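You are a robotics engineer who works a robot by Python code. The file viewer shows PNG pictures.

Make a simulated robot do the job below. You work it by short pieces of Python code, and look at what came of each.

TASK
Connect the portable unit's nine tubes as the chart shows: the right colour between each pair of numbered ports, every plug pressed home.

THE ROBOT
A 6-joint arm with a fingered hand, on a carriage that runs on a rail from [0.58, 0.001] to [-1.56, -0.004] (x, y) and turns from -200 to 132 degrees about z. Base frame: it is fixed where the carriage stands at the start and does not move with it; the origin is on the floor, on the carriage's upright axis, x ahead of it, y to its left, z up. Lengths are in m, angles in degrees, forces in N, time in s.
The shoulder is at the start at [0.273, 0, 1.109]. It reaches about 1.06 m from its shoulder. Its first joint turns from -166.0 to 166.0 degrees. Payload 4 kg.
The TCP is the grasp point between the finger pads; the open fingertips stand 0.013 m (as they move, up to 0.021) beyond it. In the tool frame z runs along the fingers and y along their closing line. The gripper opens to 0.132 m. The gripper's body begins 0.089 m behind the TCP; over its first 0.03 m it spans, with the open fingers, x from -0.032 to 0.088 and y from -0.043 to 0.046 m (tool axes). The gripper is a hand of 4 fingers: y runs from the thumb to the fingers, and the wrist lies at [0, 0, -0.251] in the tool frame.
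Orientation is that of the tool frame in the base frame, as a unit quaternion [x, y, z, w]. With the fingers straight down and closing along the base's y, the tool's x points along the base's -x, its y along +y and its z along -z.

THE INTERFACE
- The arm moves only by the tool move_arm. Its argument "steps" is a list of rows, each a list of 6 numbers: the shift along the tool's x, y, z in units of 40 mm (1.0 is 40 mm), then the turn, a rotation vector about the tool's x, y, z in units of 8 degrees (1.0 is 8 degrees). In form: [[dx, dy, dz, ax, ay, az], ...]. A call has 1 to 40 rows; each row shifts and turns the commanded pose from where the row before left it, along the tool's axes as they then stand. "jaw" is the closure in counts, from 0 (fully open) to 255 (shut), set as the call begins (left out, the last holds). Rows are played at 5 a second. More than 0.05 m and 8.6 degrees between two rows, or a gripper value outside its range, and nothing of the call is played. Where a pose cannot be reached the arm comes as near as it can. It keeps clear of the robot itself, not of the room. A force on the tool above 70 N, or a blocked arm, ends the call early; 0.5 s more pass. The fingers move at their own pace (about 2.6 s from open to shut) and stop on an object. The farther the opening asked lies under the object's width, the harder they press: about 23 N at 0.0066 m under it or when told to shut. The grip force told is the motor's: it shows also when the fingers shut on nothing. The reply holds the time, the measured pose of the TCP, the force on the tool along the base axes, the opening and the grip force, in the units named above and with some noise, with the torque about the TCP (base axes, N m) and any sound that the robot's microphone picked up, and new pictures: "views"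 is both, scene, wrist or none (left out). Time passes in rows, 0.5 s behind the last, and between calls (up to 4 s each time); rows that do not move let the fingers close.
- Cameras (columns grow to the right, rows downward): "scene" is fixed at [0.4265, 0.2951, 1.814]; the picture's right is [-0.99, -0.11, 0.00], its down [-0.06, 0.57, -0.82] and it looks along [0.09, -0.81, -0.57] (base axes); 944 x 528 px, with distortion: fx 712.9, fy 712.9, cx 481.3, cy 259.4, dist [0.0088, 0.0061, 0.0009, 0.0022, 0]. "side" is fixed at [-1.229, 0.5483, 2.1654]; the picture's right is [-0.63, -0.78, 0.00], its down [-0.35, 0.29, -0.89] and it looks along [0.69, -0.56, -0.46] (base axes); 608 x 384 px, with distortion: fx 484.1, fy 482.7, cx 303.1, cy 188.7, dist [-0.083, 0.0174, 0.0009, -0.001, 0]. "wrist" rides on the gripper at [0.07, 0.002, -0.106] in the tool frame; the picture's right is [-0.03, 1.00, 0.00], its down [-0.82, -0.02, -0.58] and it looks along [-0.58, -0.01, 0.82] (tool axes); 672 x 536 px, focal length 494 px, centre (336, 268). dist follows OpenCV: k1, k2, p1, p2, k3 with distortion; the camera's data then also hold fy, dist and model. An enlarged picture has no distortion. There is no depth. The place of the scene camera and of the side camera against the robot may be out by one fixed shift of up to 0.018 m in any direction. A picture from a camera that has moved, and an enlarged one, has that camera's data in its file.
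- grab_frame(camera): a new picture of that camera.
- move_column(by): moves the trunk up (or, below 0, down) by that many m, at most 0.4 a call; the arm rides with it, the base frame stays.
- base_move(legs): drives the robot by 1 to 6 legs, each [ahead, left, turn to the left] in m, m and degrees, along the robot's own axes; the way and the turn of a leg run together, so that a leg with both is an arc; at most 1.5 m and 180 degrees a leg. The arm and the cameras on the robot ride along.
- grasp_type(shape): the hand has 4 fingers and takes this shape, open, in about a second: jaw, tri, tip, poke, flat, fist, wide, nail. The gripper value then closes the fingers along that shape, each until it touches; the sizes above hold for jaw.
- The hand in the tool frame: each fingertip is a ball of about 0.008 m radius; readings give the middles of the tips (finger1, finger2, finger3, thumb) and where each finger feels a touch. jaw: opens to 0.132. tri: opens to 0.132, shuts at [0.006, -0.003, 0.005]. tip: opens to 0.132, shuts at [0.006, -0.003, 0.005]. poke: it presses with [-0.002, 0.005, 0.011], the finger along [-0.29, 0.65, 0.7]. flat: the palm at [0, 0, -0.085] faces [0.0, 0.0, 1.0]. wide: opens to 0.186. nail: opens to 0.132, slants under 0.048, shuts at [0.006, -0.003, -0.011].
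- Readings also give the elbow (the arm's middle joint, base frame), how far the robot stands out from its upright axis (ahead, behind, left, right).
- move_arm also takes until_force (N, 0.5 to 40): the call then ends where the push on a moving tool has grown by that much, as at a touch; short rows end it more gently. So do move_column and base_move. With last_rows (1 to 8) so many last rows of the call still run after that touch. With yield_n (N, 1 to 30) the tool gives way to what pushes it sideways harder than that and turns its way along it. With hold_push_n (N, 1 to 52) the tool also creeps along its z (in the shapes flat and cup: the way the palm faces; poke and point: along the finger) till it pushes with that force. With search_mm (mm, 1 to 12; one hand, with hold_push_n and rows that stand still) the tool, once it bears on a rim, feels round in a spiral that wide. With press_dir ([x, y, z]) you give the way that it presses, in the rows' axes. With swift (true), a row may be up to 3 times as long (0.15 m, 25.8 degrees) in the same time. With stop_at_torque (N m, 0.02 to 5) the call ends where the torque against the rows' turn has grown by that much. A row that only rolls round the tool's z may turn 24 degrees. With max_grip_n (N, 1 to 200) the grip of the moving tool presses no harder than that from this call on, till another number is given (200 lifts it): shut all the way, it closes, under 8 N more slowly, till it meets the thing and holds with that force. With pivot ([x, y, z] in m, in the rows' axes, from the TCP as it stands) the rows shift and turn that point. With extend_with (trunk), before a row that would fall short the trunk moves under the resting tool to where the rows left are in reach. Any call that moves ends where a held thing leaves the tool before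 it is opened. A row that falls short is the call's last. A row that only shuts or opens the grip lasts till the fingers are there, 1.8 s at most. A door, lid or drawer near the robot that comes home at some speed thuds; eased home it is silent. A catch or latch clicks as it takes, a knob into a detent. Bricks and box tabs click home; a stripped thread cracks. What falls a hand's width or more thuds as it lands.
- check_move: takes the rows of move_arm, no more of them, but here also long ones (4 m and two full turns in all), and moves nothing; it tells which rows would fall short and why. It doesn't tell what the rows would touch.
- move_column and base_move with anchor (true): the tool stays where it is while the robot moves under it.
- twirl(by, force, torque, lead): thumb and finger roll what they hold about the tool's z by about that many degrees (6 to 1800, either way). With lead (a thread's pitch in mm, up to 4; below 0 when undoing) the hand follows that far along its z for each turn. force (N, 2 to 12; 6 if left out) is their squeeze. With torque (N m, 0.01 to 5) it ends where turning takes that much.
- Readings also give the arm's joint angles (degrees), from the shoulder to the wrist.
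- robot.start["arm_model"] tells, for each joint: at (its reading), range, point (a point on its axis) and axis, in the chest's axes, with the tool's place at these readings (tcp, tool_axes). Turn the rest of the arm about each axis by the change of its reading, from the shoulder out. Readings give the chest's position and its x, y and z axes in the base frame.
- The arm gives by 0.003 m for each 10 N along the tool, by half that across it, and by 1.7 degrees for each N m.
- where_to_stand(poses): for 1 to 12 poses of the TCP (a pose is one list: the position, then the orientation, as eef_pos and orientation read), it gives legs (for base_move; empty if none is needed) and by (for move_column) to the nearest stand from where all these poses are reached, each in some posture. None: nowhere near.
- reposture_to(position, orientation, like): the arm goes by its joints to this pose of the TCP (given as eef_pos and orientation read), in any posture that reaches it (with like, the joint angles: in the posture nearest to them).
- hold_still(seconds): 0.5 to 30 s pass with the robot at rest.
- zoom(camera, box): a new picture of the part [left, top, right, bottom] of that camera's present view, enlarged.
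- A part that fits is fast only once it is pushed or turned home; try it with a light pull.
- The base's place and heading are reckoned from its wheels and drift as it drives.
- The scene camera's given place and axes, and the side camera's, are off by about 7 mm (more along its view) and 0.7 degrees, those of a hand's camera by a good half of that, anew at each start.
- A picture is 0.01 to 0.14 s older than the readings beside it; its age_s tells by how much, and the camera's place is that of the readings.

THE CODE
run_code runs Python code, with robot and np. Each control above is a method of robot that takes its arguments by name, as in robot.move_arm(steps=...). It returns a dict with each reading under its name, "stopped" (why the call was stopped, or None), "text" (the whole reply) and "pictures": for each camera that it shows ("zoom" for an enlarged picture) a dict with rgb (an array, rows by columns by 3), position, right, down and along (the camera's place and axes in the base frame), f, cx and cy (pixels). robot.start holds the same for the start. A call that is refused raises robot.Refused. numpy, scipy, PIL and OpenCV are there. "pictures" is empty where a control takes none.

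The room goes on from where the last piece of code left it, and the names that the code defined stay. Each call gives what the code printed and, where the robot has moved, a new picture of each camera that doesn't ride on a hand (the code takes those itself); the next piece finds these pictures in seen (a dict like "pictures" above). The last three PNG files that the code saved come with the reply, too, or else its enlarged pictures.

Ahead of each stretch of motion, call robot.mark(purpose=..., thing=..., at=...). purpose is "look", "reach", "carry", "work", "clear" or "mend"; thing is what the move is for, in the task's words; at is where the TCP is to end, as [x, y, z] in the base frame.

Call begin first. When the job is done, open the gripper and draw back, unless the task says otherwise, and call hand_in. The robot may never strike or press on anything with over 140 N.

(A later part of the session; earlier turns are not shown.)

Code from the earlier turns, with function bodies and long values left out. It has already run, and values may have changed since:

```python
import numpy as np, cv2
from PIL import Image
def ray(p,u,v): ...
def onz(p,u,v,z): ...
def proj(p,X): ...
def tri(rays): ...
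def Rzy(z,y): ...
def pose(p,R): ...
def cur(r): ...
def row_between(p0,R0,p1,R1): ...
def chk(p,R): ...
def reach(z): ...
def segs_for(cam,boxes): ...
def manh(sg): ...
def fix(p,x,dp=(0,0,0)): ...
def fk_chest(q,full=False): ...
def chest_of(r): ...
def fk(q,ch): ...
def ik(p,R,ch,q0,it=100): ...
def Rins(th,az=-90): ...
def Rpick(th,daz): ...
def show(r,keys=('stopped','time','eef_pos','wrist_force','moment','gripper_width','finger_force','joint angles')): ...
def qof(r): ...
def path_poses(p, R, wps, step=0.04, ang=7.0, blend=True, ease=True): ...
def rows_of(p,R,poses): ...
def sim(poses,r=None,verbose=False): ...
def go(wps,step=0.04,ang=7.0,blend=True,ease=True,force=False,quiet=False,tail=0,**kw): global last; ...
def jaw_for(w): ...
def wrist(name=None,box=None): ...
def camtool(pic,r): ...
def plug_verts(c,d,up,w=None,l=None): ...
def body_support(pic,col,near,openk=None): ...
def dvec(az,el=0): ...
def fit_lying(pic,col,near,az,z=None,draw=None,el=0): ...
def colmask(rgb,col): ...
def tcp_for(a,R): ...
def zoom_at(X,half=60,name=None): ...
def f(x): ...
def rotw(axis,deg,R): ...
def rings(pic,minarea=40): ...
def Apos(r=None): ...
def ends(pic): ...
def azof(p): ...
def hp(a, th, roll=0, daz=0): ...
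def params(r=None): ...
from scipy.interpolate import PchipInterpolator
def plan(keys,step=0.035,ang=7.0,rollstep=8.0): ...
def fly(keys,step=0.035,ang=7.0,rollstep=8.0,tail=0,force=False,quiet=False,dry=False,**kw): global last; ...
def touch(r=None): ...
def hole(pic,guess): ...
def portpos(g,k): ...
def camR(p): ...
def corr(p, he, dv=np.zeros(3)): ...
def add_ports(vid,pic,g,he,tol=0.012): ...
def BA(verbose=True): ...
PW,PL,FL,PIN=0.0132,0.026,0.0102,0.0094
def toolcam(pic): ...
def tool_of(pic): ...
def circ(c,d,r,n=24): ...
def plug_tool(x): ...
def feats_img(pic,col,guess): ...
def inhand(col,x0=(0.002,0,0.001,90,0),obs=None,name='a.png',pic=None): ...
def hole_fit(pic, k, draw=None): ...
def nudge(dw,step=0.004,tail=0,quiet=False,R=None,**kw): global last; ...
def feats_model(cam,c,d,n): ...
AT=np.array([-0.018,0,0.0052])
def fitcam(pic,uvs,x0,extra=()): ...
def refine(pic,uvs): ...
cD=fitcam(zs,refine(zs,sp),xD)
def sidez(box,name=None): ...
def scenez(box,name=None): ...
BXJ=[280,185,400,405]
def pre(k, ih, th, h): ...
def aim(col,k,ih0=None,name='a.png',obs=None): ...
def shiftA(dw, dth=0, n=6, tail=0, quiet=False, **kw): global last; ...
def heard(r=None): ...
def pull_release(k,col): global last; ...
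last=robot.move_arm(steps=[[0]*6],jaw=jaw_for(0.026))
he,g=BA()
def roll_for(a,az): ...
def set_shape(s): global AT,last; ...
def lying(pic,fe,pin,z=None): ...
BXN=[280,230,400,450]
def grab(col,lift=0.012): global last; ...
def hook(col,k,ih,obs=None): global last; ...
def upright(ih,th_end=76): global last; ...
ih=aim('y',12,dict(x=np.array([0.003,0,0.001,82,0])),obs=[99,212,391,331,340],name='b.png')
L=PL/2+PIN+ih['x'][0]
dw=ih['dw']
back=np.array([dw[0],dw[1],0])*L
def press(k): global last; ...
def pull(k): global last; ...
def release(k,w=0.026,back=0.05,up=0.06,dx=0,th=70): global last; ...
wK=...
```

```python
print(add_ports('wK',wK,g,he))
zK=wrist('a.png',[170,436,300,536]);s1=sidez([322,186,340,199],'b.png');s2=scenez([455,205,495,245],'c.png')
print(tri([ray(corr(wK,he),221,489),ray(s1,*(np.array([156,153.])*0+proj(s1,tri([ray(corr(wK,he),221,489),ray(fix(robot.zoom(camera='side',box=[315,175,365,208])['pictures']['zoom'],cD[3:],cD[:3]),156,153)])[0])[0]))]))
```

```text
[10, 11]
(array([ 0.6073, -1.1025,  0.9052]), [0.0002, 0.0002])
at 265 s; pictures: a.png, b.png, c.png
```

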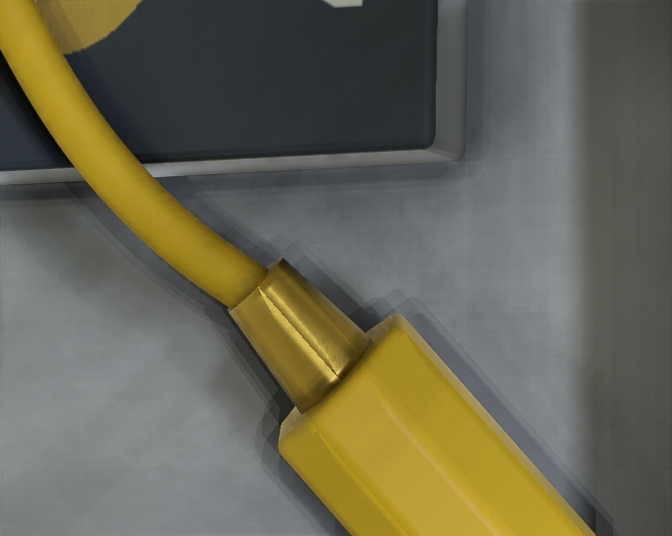

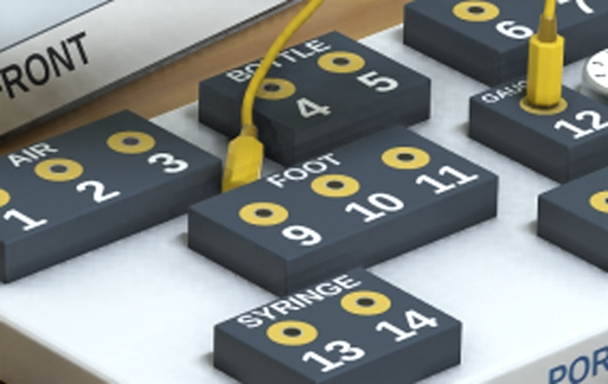

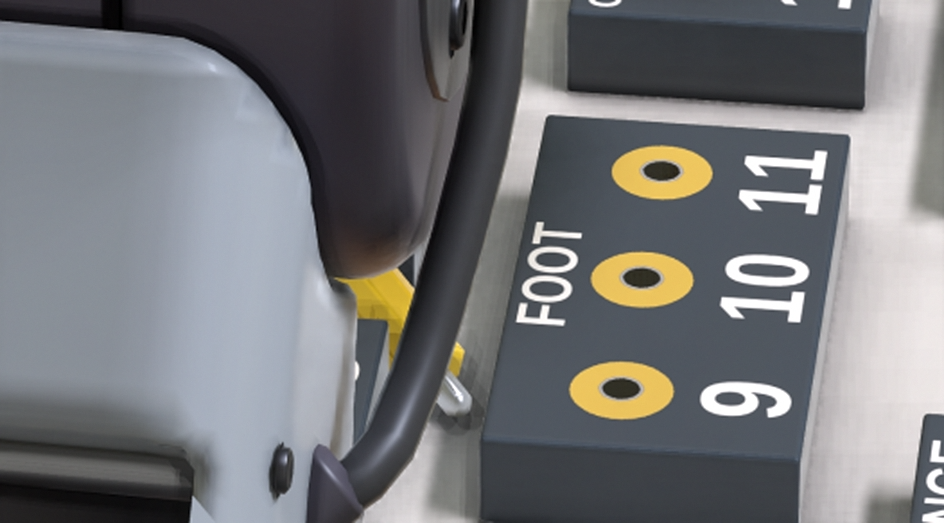

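```python
s2=sidez([315,170,360,203],'b.png')
def dense(pts,n=15):
    pts=np.array(pts,float);t=np.r_[0,np.cumsum(np.linalg.norm(np.diff(pts,axis=0),axis=1))];return PchipInterpolator(t,pts)(np.linspace(0,t[-1],n*len(pts)))
def trace(c1,p1,c2,p2):
    rs=[ray(c2,*q) for q in dense(p2)];out=[]
    for q in p1:
        r1=ray(c1,*q);best=min((tri([r1,r2]) for r2 in rs),key=lambda t:t[1][0]);out.append(best[0]);print(q,best)
    return np.array(out)
s0=fix(robot.zoom(camera='side',box=[315,175,365,208])['pictures']['zoom'],cD[3:],cD[:3])
T=trace(corr(wK,he),[(221,489),(200,472),(180,448),(167,420),(146,318),(146,280)],s0,[(156,153),(154,138),(158,120),(170,98),(188,76),(210,52),(232,28),(255,0)])
Image.fromarray(wK['rgb']).save('a.png')
```

```text
(221, 489) (array([ 0.5996, -1.1019,  0.9374]), [0.0, 0.0])
(200, 472) (array([ 0.6175, -1.11  ,  0.9016]), [0.0, 0.0])
(180, 448) (array([ 0.6299, -1.1212,  0.8931]), [0.0, 0.0])
(167, 420) (array([ 0.6277, -1.1298,  0.9207]), [0.0001, 0.0001])
(146, 318) (array([ 0.6351, -1.1698,  0.9371]), [0.0, 0.0])
(146, 280) (array([ 0.632 , -1.182 ,  0.9492]), [0.0, 0.0])
at 265 s; pictures: b.png, a.png
```

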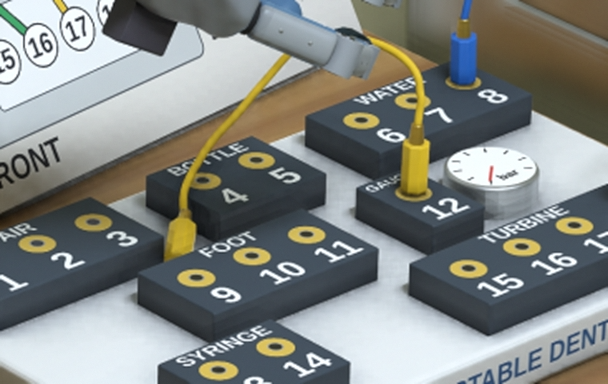

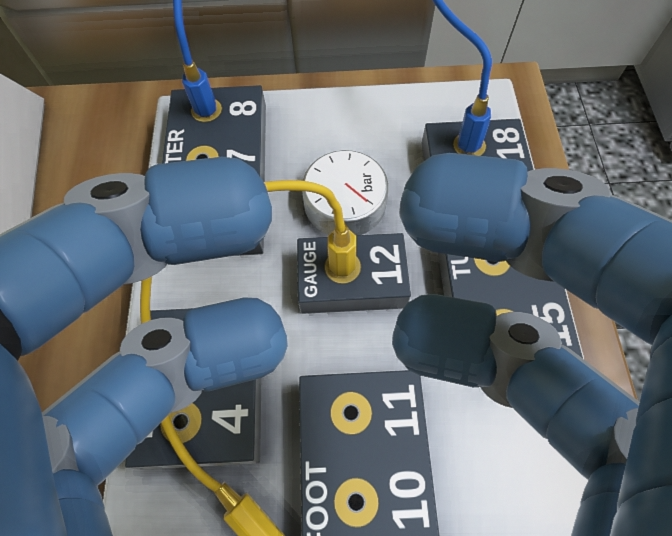

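```python
robot.mark(purpose='mend',thing='yellow tube, lift its sunk plug out',at=[0.633,-1.157,0.916])
ac=np.array([0.6305,-1.136,0.9185])
fly([([0.61,-1.12,0.985],35,-4),(ac+[0,0.004,0.028],25,-7)],step=0.03,jaw=jaw_for(0.03),tail=1)
wL=wrist('a.png')
fly([(ac,25,-7)],step=0.006,until_force=3,tail=1)
wM=wrist('b.png');sidez([315,170,360,203],'c.png')
```

```text
stopped: None | time: 266.8 | eef_pos: [0.6334, -1.1503, 0.9446] | wrist_force: [-0.7, 0.3, 0.9] | moment: [-0.02, -0.02, 0.0] | gripper_width: 0.0291 | finger_force: 0.0 | joint angles: [-1.6, 51.4, 0.0, 49.6, 0.8, 54.0, 82.3]
    ["joints allow a turn about the tool's z of: [90.0, -250.0]"]
stopped: None | time: 268.7 | eef_pos: [0.6348, -1.1569, 0.9163] | wrist_force: [0.0, 0.5, 1.3] | moment: [0.0, 0.02, -0.01] | gripper_width: 0.0291 | finger_force: 0.0 | joint angles: [-1.9, 53.4, 0.0, 49.9, -0.2, 51.7, 83.4]
    ["joints allow a turn about the tool's z of: [90.0, -250.0]"]
at 269 s; pictures: scene, side, a.png, b.png, c.png
```

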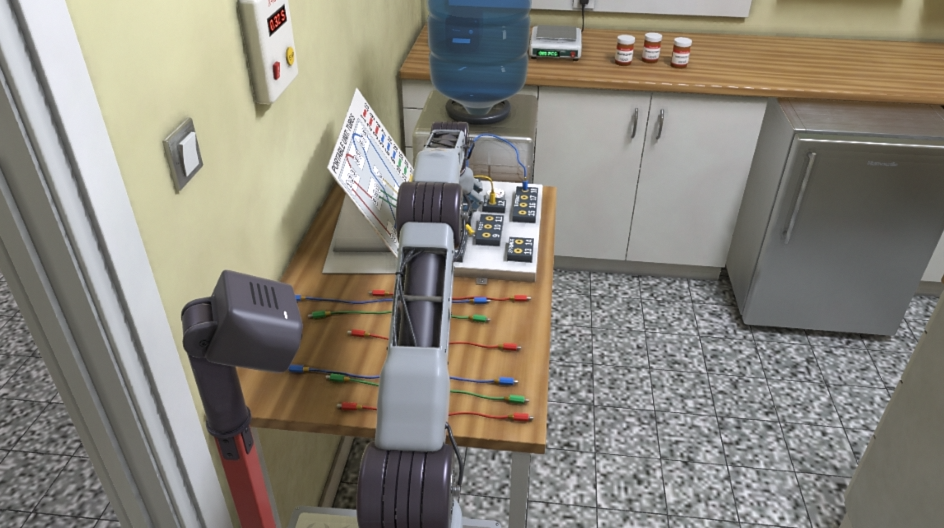

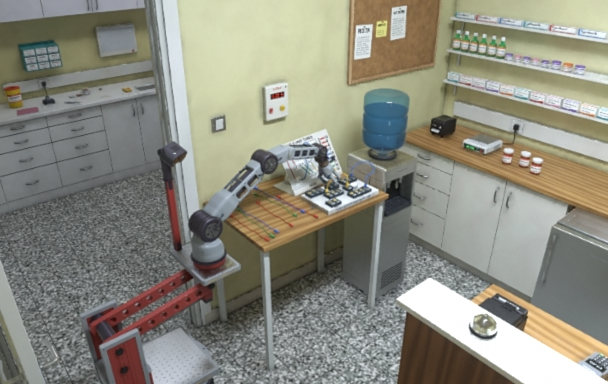

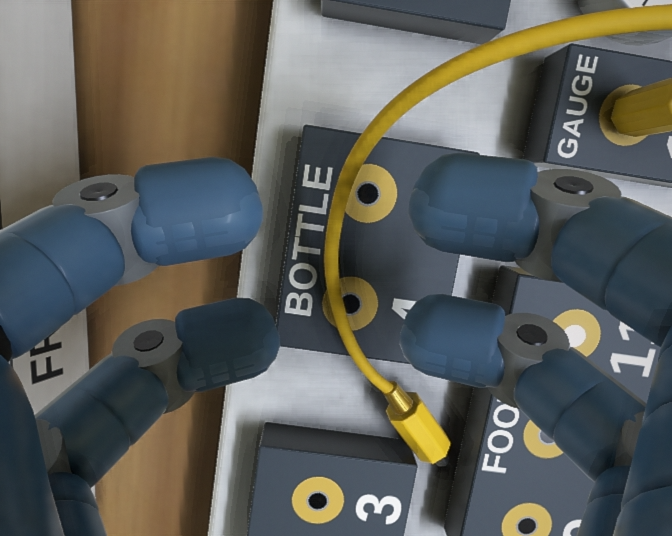

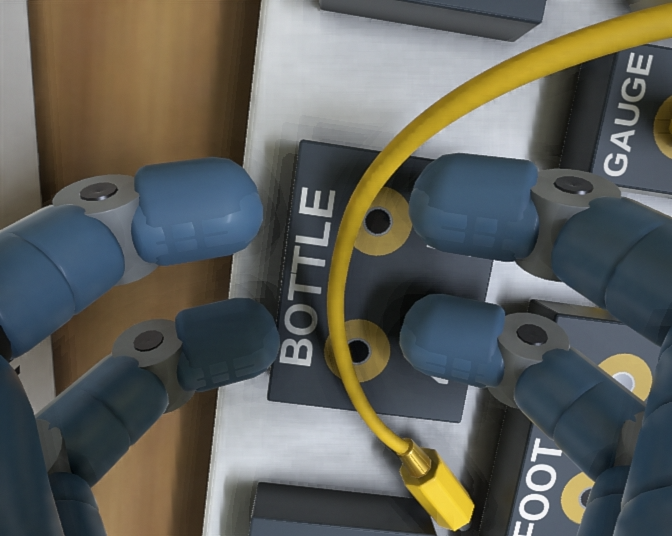

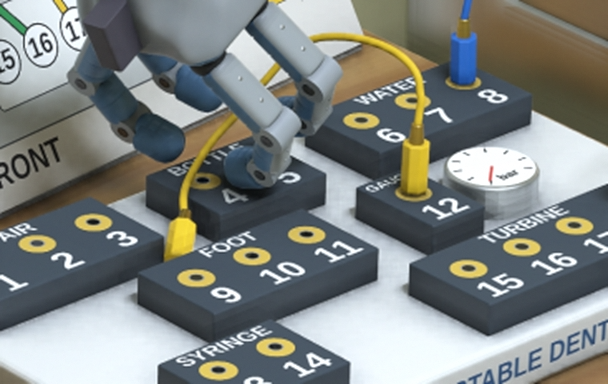

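```python
import inspect
print(params())
show(last)
```

```text
[ 0.6315 -1.1364  0.9183 24.932  -6.7211]
stopped: None | time: 268.7 | eef_pos: [0.6348, -1.1569, 0.9163] | wrist_force: [0.0, 0.5, 1.3] | moment: [0.0, 0.02, -0.01] | gripper_width: 0.0291 | finger_force: 0.0 | joint angles: [-1.9, 53.4, 0.0, 49.9, -0.2, 51.7, 83.4]
    ["joints allow a turn about the tool's z of: [90.0, -250.0]"]
at 269 s; pictures: none, as the robot has not moved
```

```python
p=wrist('a.png')
s=scenez([420,150,600,290],'b.png')
s2=sidez([300,150,400,225],'c.png')
```

```text
at 269 s; pictures: a.png, b.png, c.png
```

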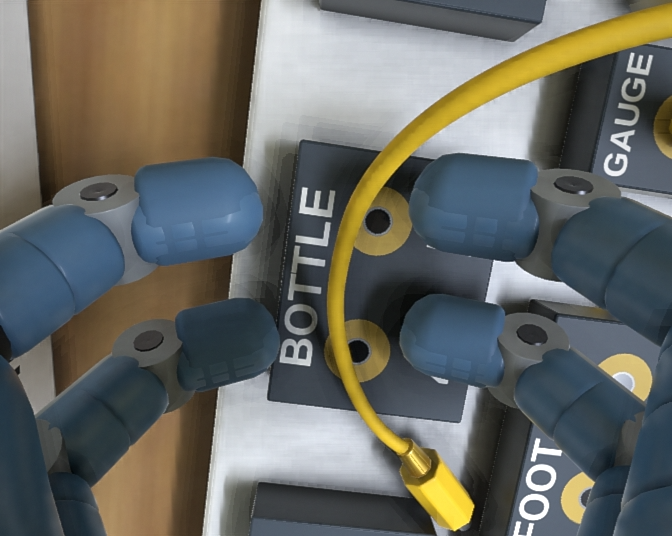

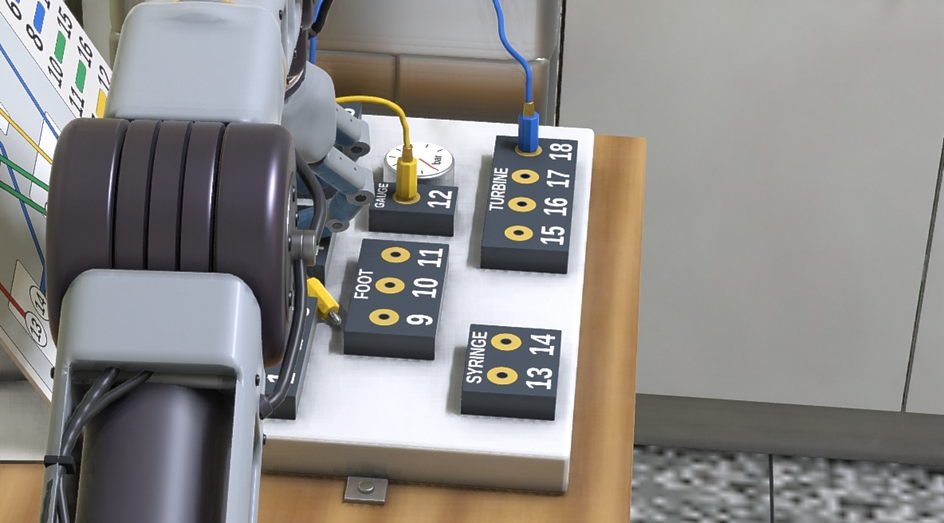

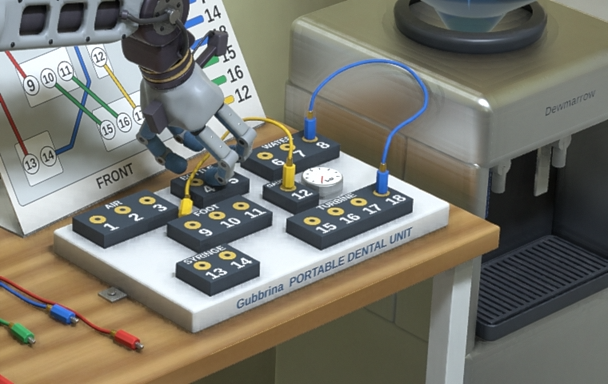

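```python
robot.mark(purpose='mend',thing='yellow tube',at=(np.array(last['eef_pos'])+[0,0,0.035]).tolist())
last=robot.move_arm(steps=[[0]*6]*4,jaw=255,max_grip_n=8);show(last)
print(last['fingertips'])
nudge([0,0,0.035],step=0.008,tail=1)
p=wrist('a.png')
s=scenez([420,150,600,290],'b.png')
s2=sidez([300,150,400,225],'c.png')
```

```text
stopped: None | time: 270.9 | eef_pos: [0.6348, -1.1568, 0.9164] | wrist_force: [-0.3, -0.3, -0.1] | moment: [0.03, 0.02, -0.02] | gripper_width: 0.0001 | finger_force: 7.8 | joint angles: [-1.9, 53.4, 0.0, 49.9, -0.2, 51.8, 83.4]
    ['mean force: [-0.07, -0.01, 0.07]', "joints allow a turn about the tool's z of: [90.0, -250.0]"]
[[0.0184, 0.0064, -0.0104], [-0.0183, 0.0062, -0.0101], [-0.0183, -0.007, -0.0104], [0.0189, -0.009, -0.01]]
stopped: None | time: 272.3 | eef_pos: [0.6354, -1.1571, 0.9536] | wrist_force: [0.5, 0.4, -0.5] | moment: [0.01, -0.02, -0.02] | gripper_width: 0.0001 | finger_force: 7.5 | joint angles: [-1.9, 52.7, 0.0, 46.0, -0.2, 56.3, 83.4]
    ["joints allow a turn about the tool's z of: [90.0, -250.0]"]
at 272 s; pictures: scene, side, a.png, b.png, c.png
```

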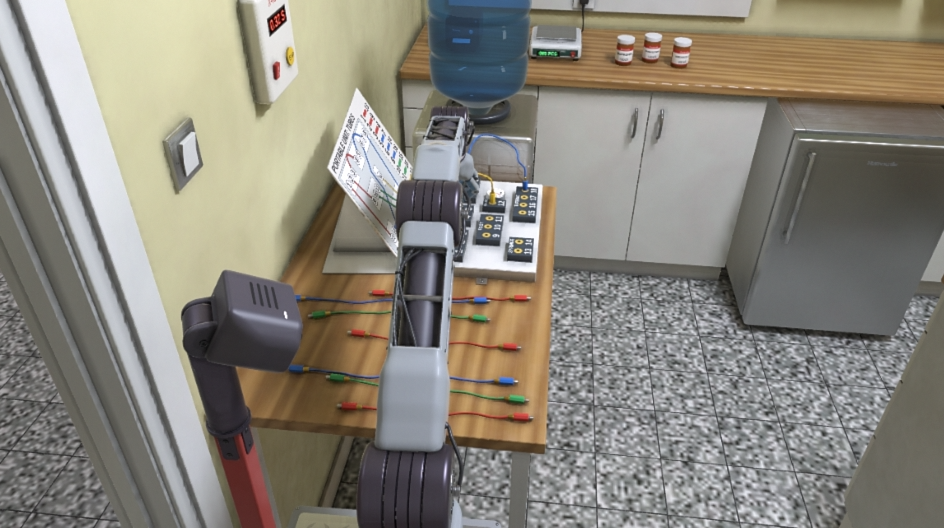

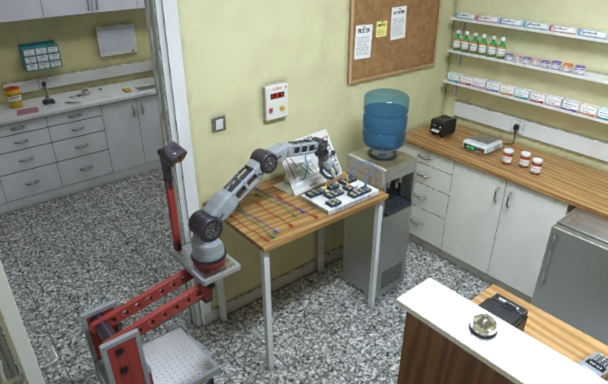

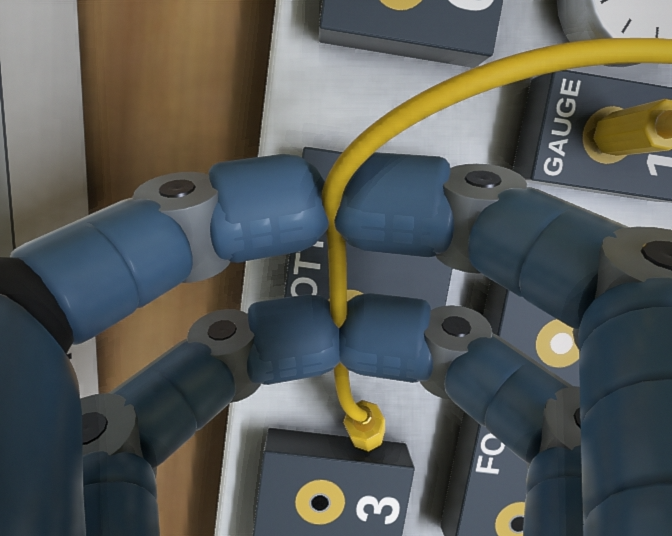

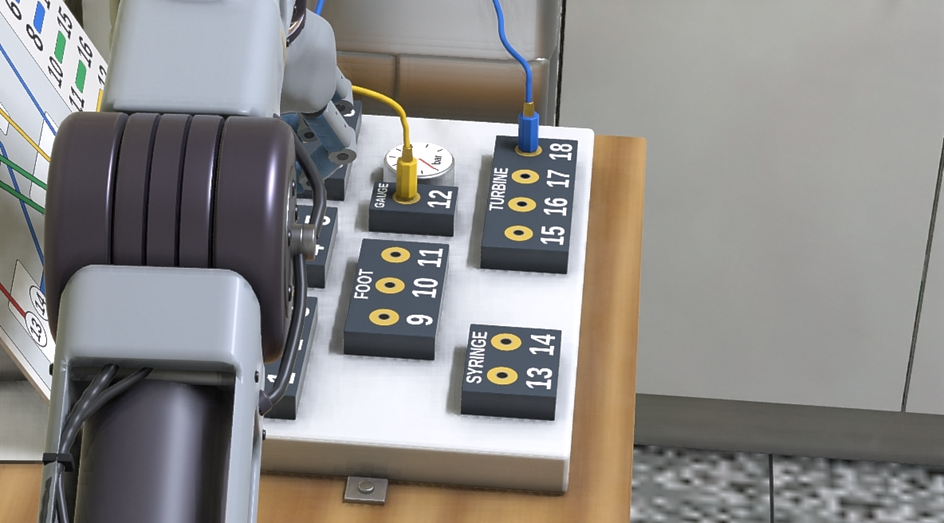

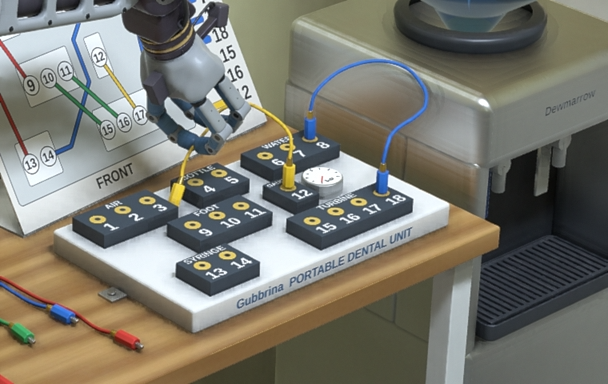

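```python
s3=sidez([320,175,350,200],'c.png')
pz=wrist('a.png',[310,370,420,470])
print(params())
```

```text
[ 0.6321 -1.1366  0.9556 24.9318 -6.685 ]
at 272 s; pictures: c.png, a.png
```

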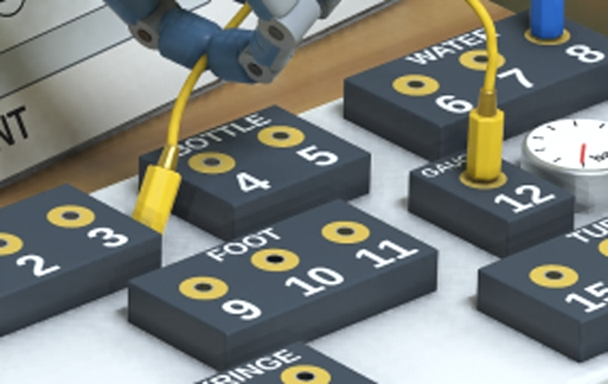

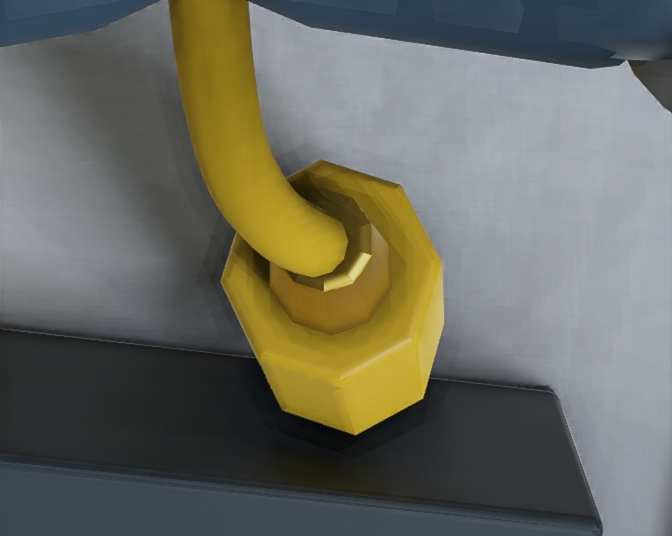

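```python
cw=corr(pz,he)
for (a,b) in [((325,245),(171,147)),((328,272),(163,172))]:
    print(tri([ray(cw,*a),ray(s3,*b)]))
print(portpos(g,3),portpos(g,4),portpos(g,9),portpos(g,12),portpos(g,17))
```

```text
(array([ 0.6185, -1.1021,  0.9248]), [0.0, 0.0])
(array([ 0.6166, -1.0964,  0.9166]), [0.0001, 0.0001])
[ 0.6257 -1.0577  0.9068] [ 0.6259 -1.1298  0.9068] [ 0.5498 -1.0579  0.9068] [ 0.5501 -1.2019  0.9068] [ 0.4742 -1.2381  0.9068]
at 272 s; pictures: none, as the robot has not moved
```

```python
robot.mark(purpose='mend',thing='yellow tube',at=hp([0.556,-1.075,0.988],10,-5)[0].tolist())
fly([([0.622,-1.130,0.99],22,-6),([0.556,-1.075,0.988],10,-5)],step=0.018,tail=2)
p=wrist('a.png')
s=scenez([420,150,600,290],'b.png')
s3=sidez([310,165,365,210],'c.png')
print(params(),last['fingertips'])
```

```text
stopped: None | time: 274.3 | eef_pos: [0.5555, -1.0959, 0.9803] | wrist_force: [0.6, -0.4, -0.1] | moment: [0.0, -0.02, -0.01] | gripper_width: 0.0001 | finger_force: 8.0 | joint angles: [3.5, 52.6, 0.0, 38.9, -0.3, 78.5, 85.1]
    ['mean force: [-0.46, 0.16, -0.5]', "joints allow a turn about the tool's z of: [80.0, -250.0]"]
[ 0.5546 -1.0764  0.9876  9.8562 -5.0935] [[0.0185, 0.0064, -0.0098], [-0.0183, 0.0062, -0.0101], [-0.0183, -0.007, -0.0104], [0.0189, -0.009, -0.01]]
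at 275 s; pictures: scene, side, a.png, b.png, c.png
```

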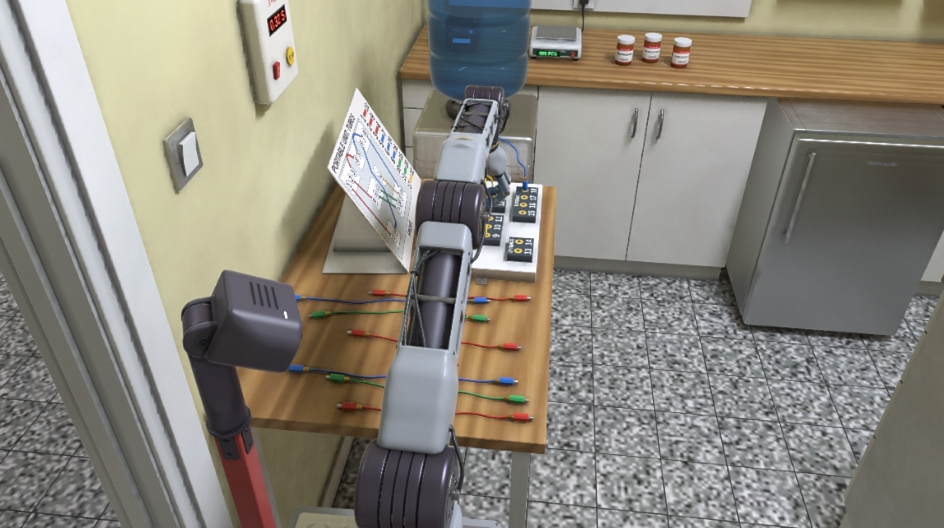

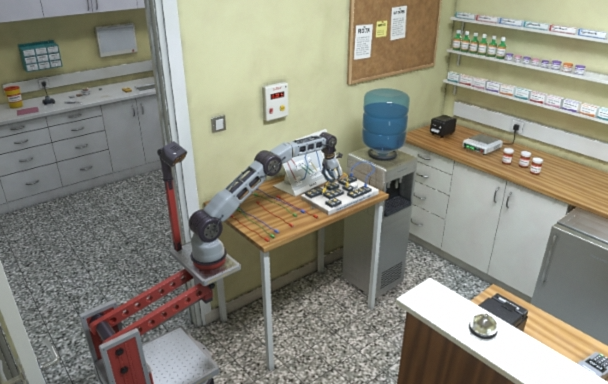

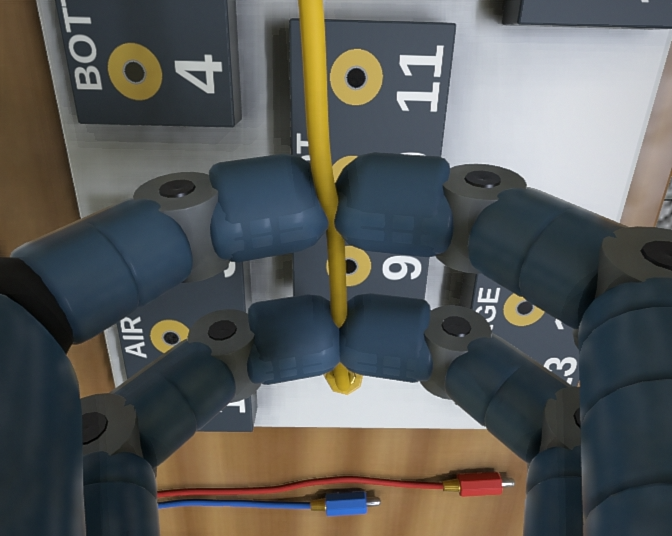

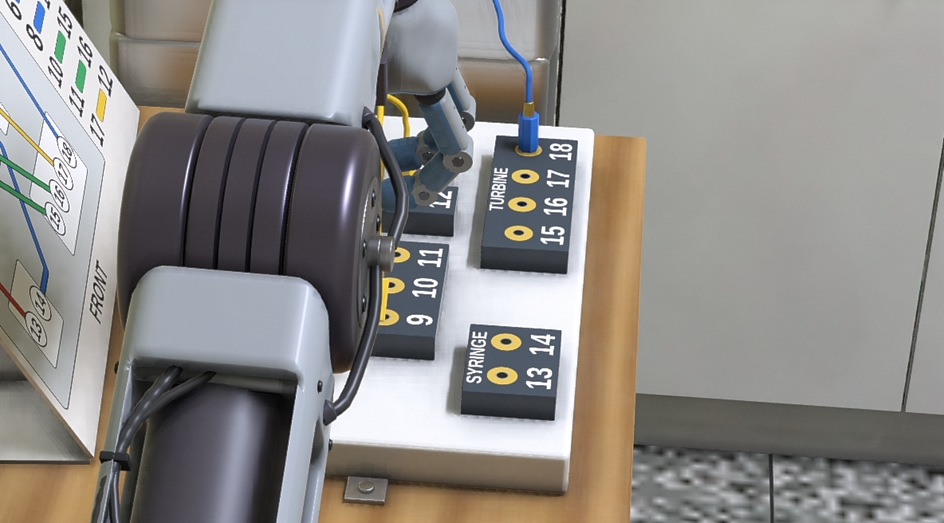

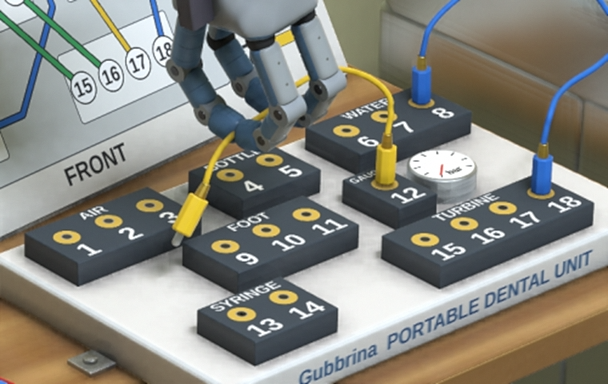

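```python
cw=corr(p,he)
fe=tri([ray(cw,344,384),ray(s3,204,185)]);tp=tri([ray(cw,343,378),ray(s3,175,244)])
print(fe,tp,np.linalg.norm(fe[0]-tp[0]))
```

```text
(array([ 0.5528, -1.0392,  0.9571]), [0.0012, 0.0012]) (array([ 0.5517, -1.0145,  0.9222]), [0.0009, 0.0009]) 0.04275495385581453
at 275 s; pictures: none, as the robot has not moved
```

```python
robot.mark(purpose='mend',thing='yellow tube',at=hp([0.549,-1.078,0.93],8,-5)[0].tolist())
fly([([0.549,-1.061,0.956],10,-5),([0.549,-1.078,0.93],8,-5)],step=0.01,tail=2)
p=wrist('a.png')
s3=sidez([310,165,365,210],'c.png')
print(params(),last['fingertips'])
```

```text
stopped: None | time: 276.8 | eef_pos: [0.5505, -1.0954, 0.9211] | wrist_force: [0.4, 0.6, 1.1] | moment: [-0.04, 0.01, 0.03] | gripper_width: 0.0001 | finger_force: 7.8 | joint angles: [4.0, 54.6, 0.0, 43.7, 0.1, 73.2, 85.0]
    ['mean force: [0.05, 0.26, -0.61]', "joints allow a turn about the tool's z of: [80.0, -250.0]"]
[ 0.5497 -1.0761  0.9289  8.3627 -4.9352] [[0.0185, 0.0064, -0.0098], [-0.0183, 0.0062, -0.0101], [-0.0183, -0.007, -0.0104], [0.0189, -0.009, -0.01]]
at 277 s; pictures: scene, side, a.png, c.png
```

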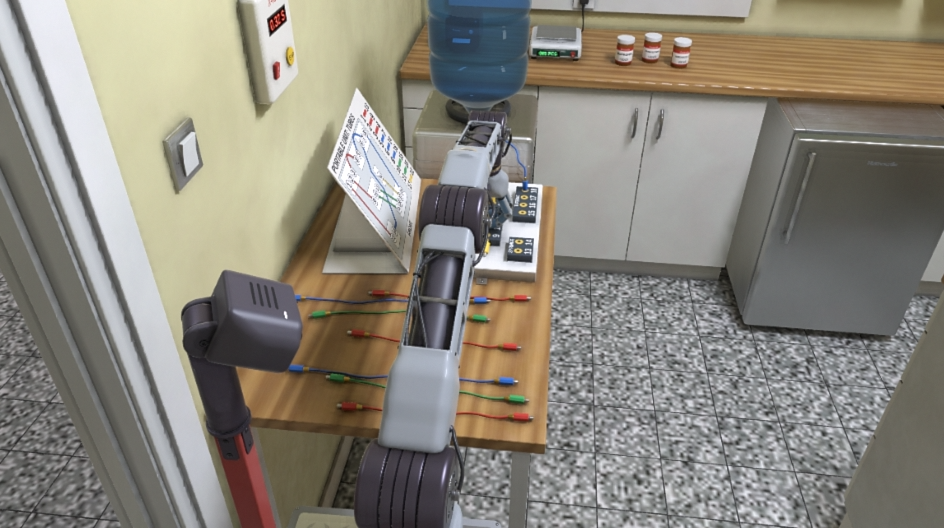

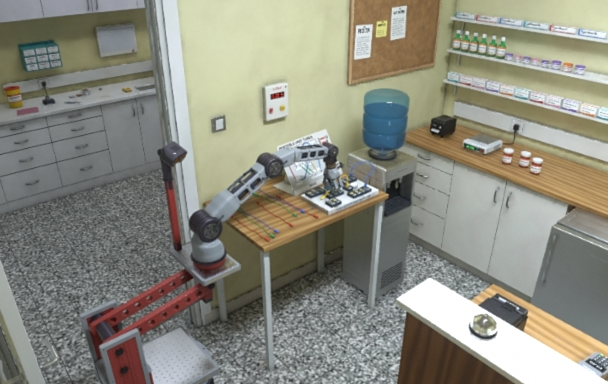

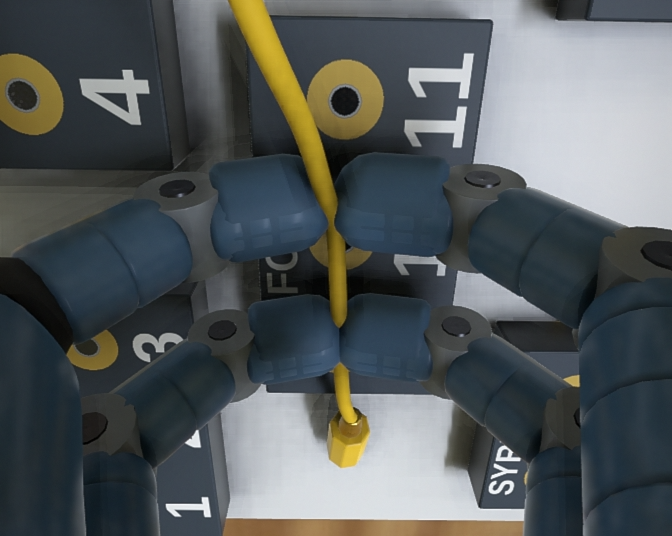

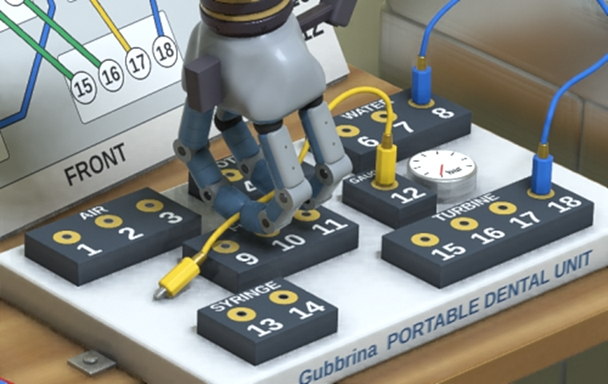

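```python
robot.mark(purpose='mend',thing='yellow tube',at=hp([0.547,-1.045,0.975],20,-4)[0].tolist())
last=robot.move_arm(steps=[[0]*6]*2,jaw=jaw_for(0.03),max_grip_n=200);show(last)
fly([([0.549,-1.072,0.955],10,-5),([0.547,-1.045,0.975],20,-4)],step=0.015,tail=2)
p=wrist('a.png')
s3=sidez([310,165,365,210],'c.png')
print(params(),last['fingertips'])
```

```text
stopped: None | time: 278.2 | eef_pos: [0.5506, -1.0953, 0.9211] | wrist_force: [0.9, -0.1, 0.2] | moment: [0.02, 0.02, -0.01] | gripper_width: 0.031 | finger_force: 0.0 | joint angles: [4.0, 54.6, 0.0, 43.8, 0.1, 73.2, 85.0]
    ['mean force: [-0.15, -0.04, 0.02]', "joints allow a turn about the tool's z of: [80.0, -250.0]"]
stopped: None | time: 280.0 | eef_pos: [0.547, -1.0669, 0.971] | wrist_force: [0.1, -0.3, -0.1] | moment: [0.0, -0.02, -0.02] | gripper_width: 0.0309 | finger_force: 0.1 | joint angles: [4.3, 39.1, 0.0, 67.4, -0.1, 53.9, 86.1]
    ['mean force: [0.06, -1.39, -0.19]', "joints allow a turn about the tool's z of: [80.0, -250.0]"]
[ 0.5467 -1.0464  0.9749 19.4933 -4.1868] [[0.0185, 0.0232, -0.0104], [-0.0178, 0.0226, -0.0113], [-0.0186, -0.0229, -0.011], [0.019, -0.0227, -0.0115]]
at 280 s; pictures: scene, side, a.png, c.png
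```

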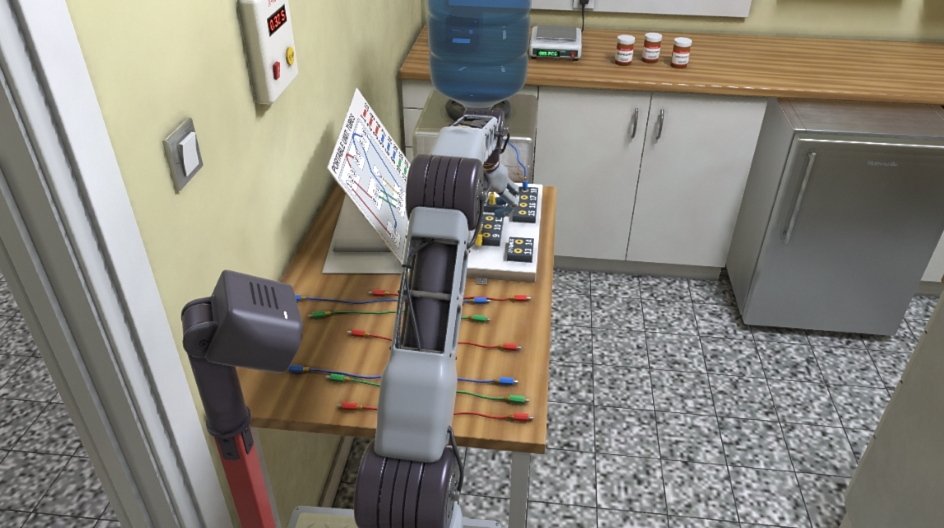

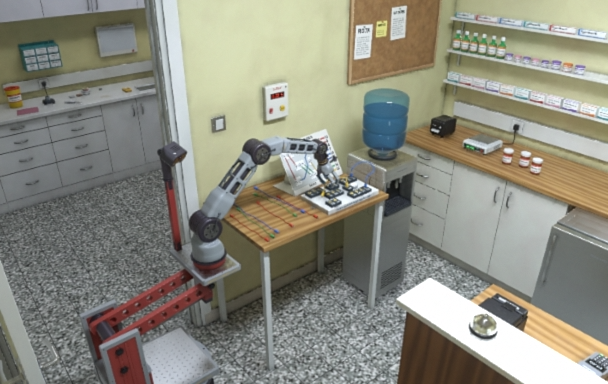

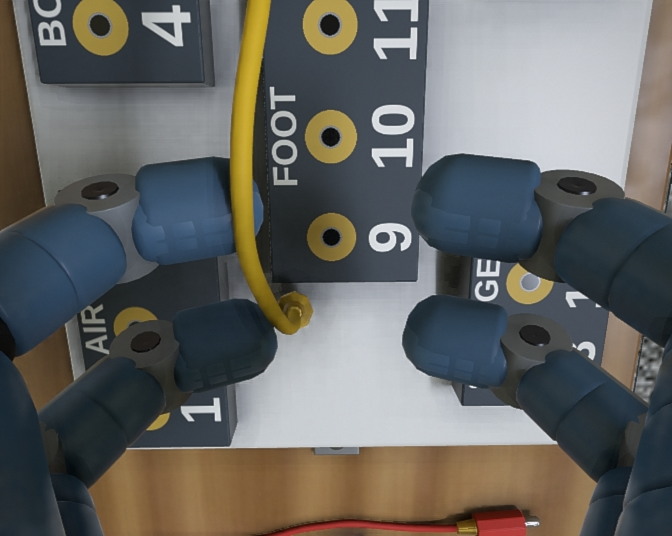

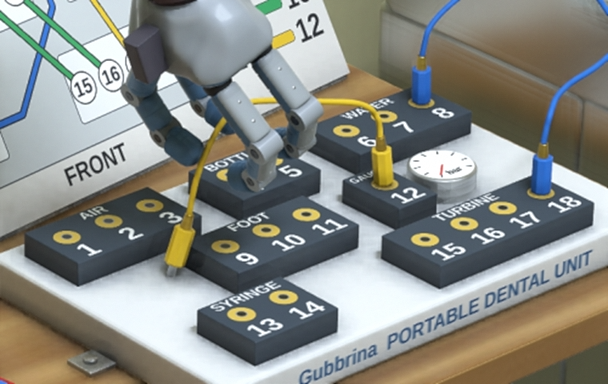

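```python
cw=corr(p,he)
fe=tri([ray(cw,293,320),ray(s3,189,216)]);tp=tri([ray(cw,297,306),ray(s3,170,277)])
print(fe,tp,np.linalg.norm(fe[0]-tp[0]))
print(tri([ray(cw,243,210),ray(s3,250,101)]))
```

```text
(array([ 0.5618, -1.0352,  0.9318]), [0.0008, 0.0008]) (array([ 0.5644, -1.0236,  0.8889]), [0.0006, 0.0006]) 0.04451331845492827
(array([ 0.5628, -1.0845,  1.0004]), [0.003, 0.003])
at 280 s; pictures: none, as the robot has not moved
```

```python
robot.mark(purpose='mend',thing='yellow tube',at=hp([0.525,-1.06,0.926],12,-4)[0].tolist())
fly([([0.538,-1.038,0.985],18,-4),([0.524,-1.026,0.982],16,-4),([0.524,-1.034,0.955],14,-4),([0.525,-1.06,0.926],12,-4)],step=0.012,tail=1)
p=wrist('a.png')
s3=sidez([310,165,365,210],'c.png')
print(params(),last['fingertips'])
```

```text
stopped: None | time: 282.5 | eef_pos: [0.5247, -1.0802, 0.9207] | wrist_force: [-0.3, 0.6, 0.3] | moment: [0.0, -0.01, 0.05] | gripper_width: 0.031 | finger_force: 0.1 | joint angles: [6.0, 47.8, 0.0, 57.6, 0.0, 62.0, 86.3]
    ["joints allow a turn about the tool's z of: [80.0, -250.0]"]
[ 0.525  -1.0604  0.927  12.5361 -3.734 ] [[0.0185, 0.0232, -0.0104], [-0.0178, 0.0226, -0.0113], [-0.0186, -0.0229, -0.011], [0.019, -0.0227, -0.0115]]
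at 283 s; pictures: scene, side, a.png, c.png
```

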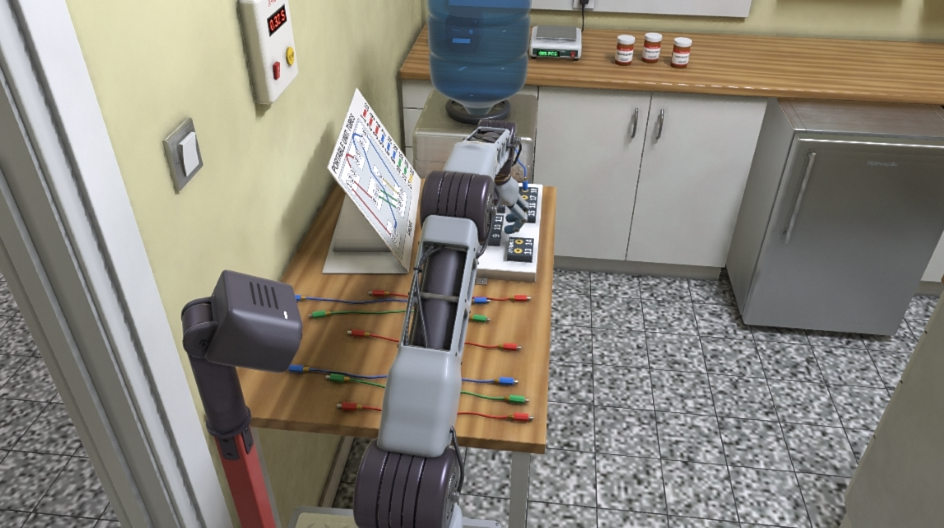

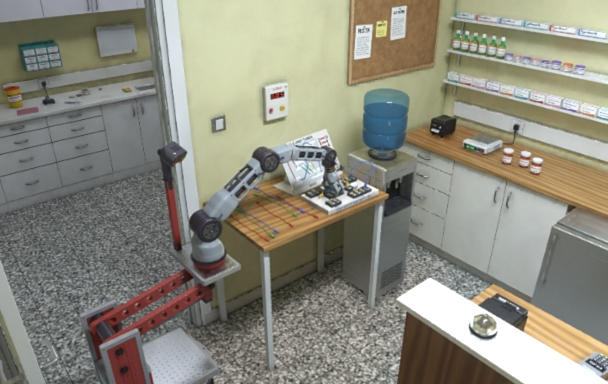

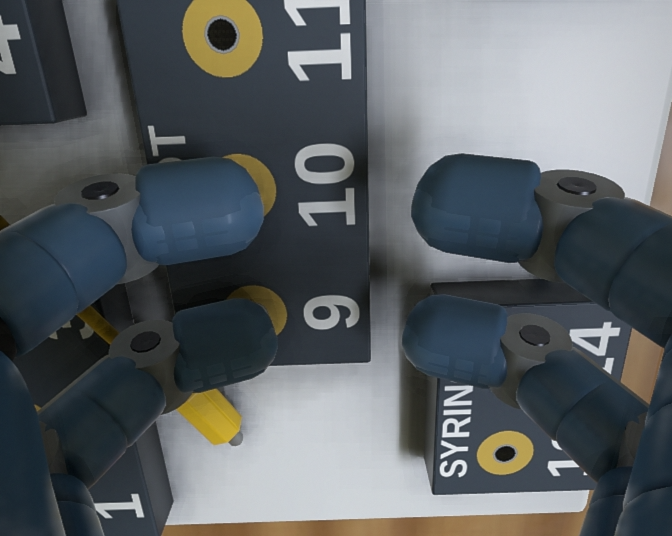

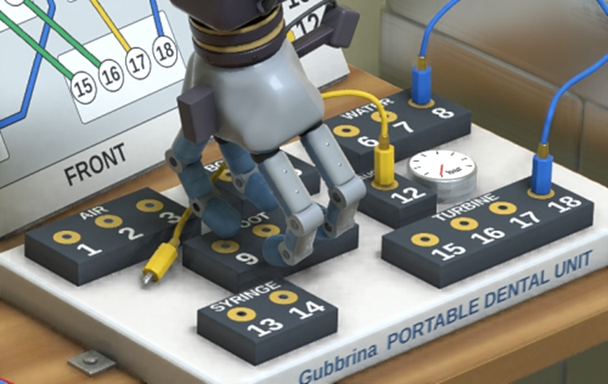

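```python
pz=wrist('a.png',[140,350,290,470]);s3=sidez([318,186,338,204],'c.png')
```

```text
at 283 s; pictures: a.png, c.png
```

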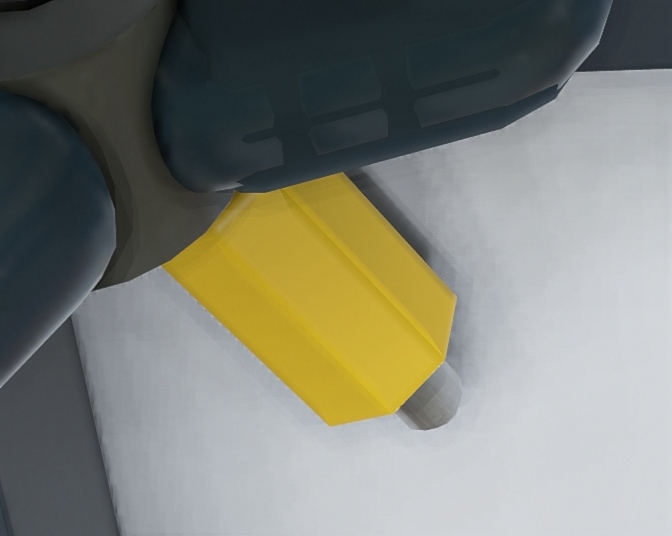

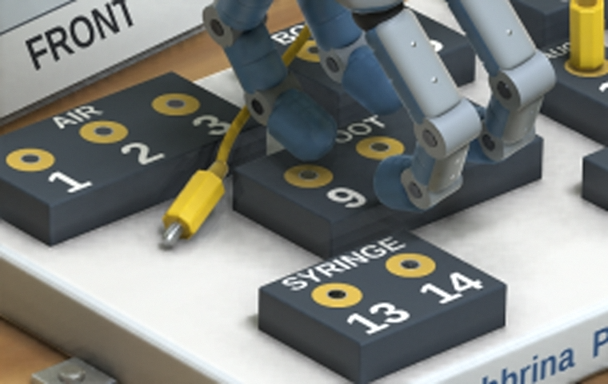

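```python
cw=corr(pz,he)
tp=tri([ray(cw,431,398),ray(s3,169,240)]);bf=tri([ray(cw,392,358),ray(s3,179,222)]);br_=tri([ray(cw,238,205),ray(s3,210,183)])
print(tp,bf,br_)
d=bf[0]-br_[0];print(np.linalg.norm(d),d/np.linalg.norm(d),np.degrees(np.arctan2(d[1],d[0])),np.degrees(np.arcsin(-d[2]/np.linalg.norm(d))))
```

```text
(array([ 0.5637, -1.0007,  0.893 ]), [0.0007, 0.0007]) (array([ 0.5656, -1.0077,  0.8971]), [0.0001, 0.0001]) (array([ 0.5721, -1.0281,  0.9044]), [0.0005, 0.0005])
0.022599657577728218 [-0.2862  0.9014 -0.3249] 107.61668222744488 18.95720644170859
at 283 s; pictures: none, as the robot has not moved
```

```python
robot.mark(purpose='reach',thing='yellow plug',at=hp([0.566,-1.015,0.965],24,-14)[0].tolist())
fly([([0.527,-1.052,0.96],16,-6),([0.562,-1.012,0.978],24,-14)],step=0.02,tail=0)
set_shape('jaw')
last=robot.move_arm(steps=[[0]*6]*1,jaw=jaw_for(0.017));show(last)
p=wrist('a.png')
s3=sidez([310,165,365,210],'c.png')
print(params(),last['fingertips'])
```

```text
stopped: None | time: 284.2 | eef_pos: [0.5664, -1.0334, 0.974] | wrist_force: [0.8, -0.5, -0.6] | moment: [0.01, 0.01, -0.01] | gripper_width: 0.031 | finger_force: 0.1 | joint angles: [3.0, 31.4, 0.0, 81.4, 0.2, 43.3, 75.8]
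    ["joints allow a turn about the tool's z of: [90.0, -240.0]"]
stopped: None | time: 287.8 | eef_pos: [0.566, -1.0334, 0.9738] | wrist_force: [-0.8, -0.6, -0.3] | moment: [0.02, -0.01, 0.01] | gripper_width: 0.0163 | finger_force: 0.1 | joint angles: [3.0, 31.4, 0.0, 81.3, 0.3, 43.4, 75.7]
    ['mean force: [0.13, 0.07, -0.01]', "joints allow a turn about the tool's z of: [90.0, -240.0]"]
[  0.562   -1.0195   0.9619  23.9167 -14.1002] [[0.018, 0.0146, 0.0036], [-0.0182, 0.014, 0.0035], [-0.0176, -0.0133, 0.0047], [0.0195, -0.0166, 0.0044]]
at 288 s; pictures: scene, side, a.png, c.png
```

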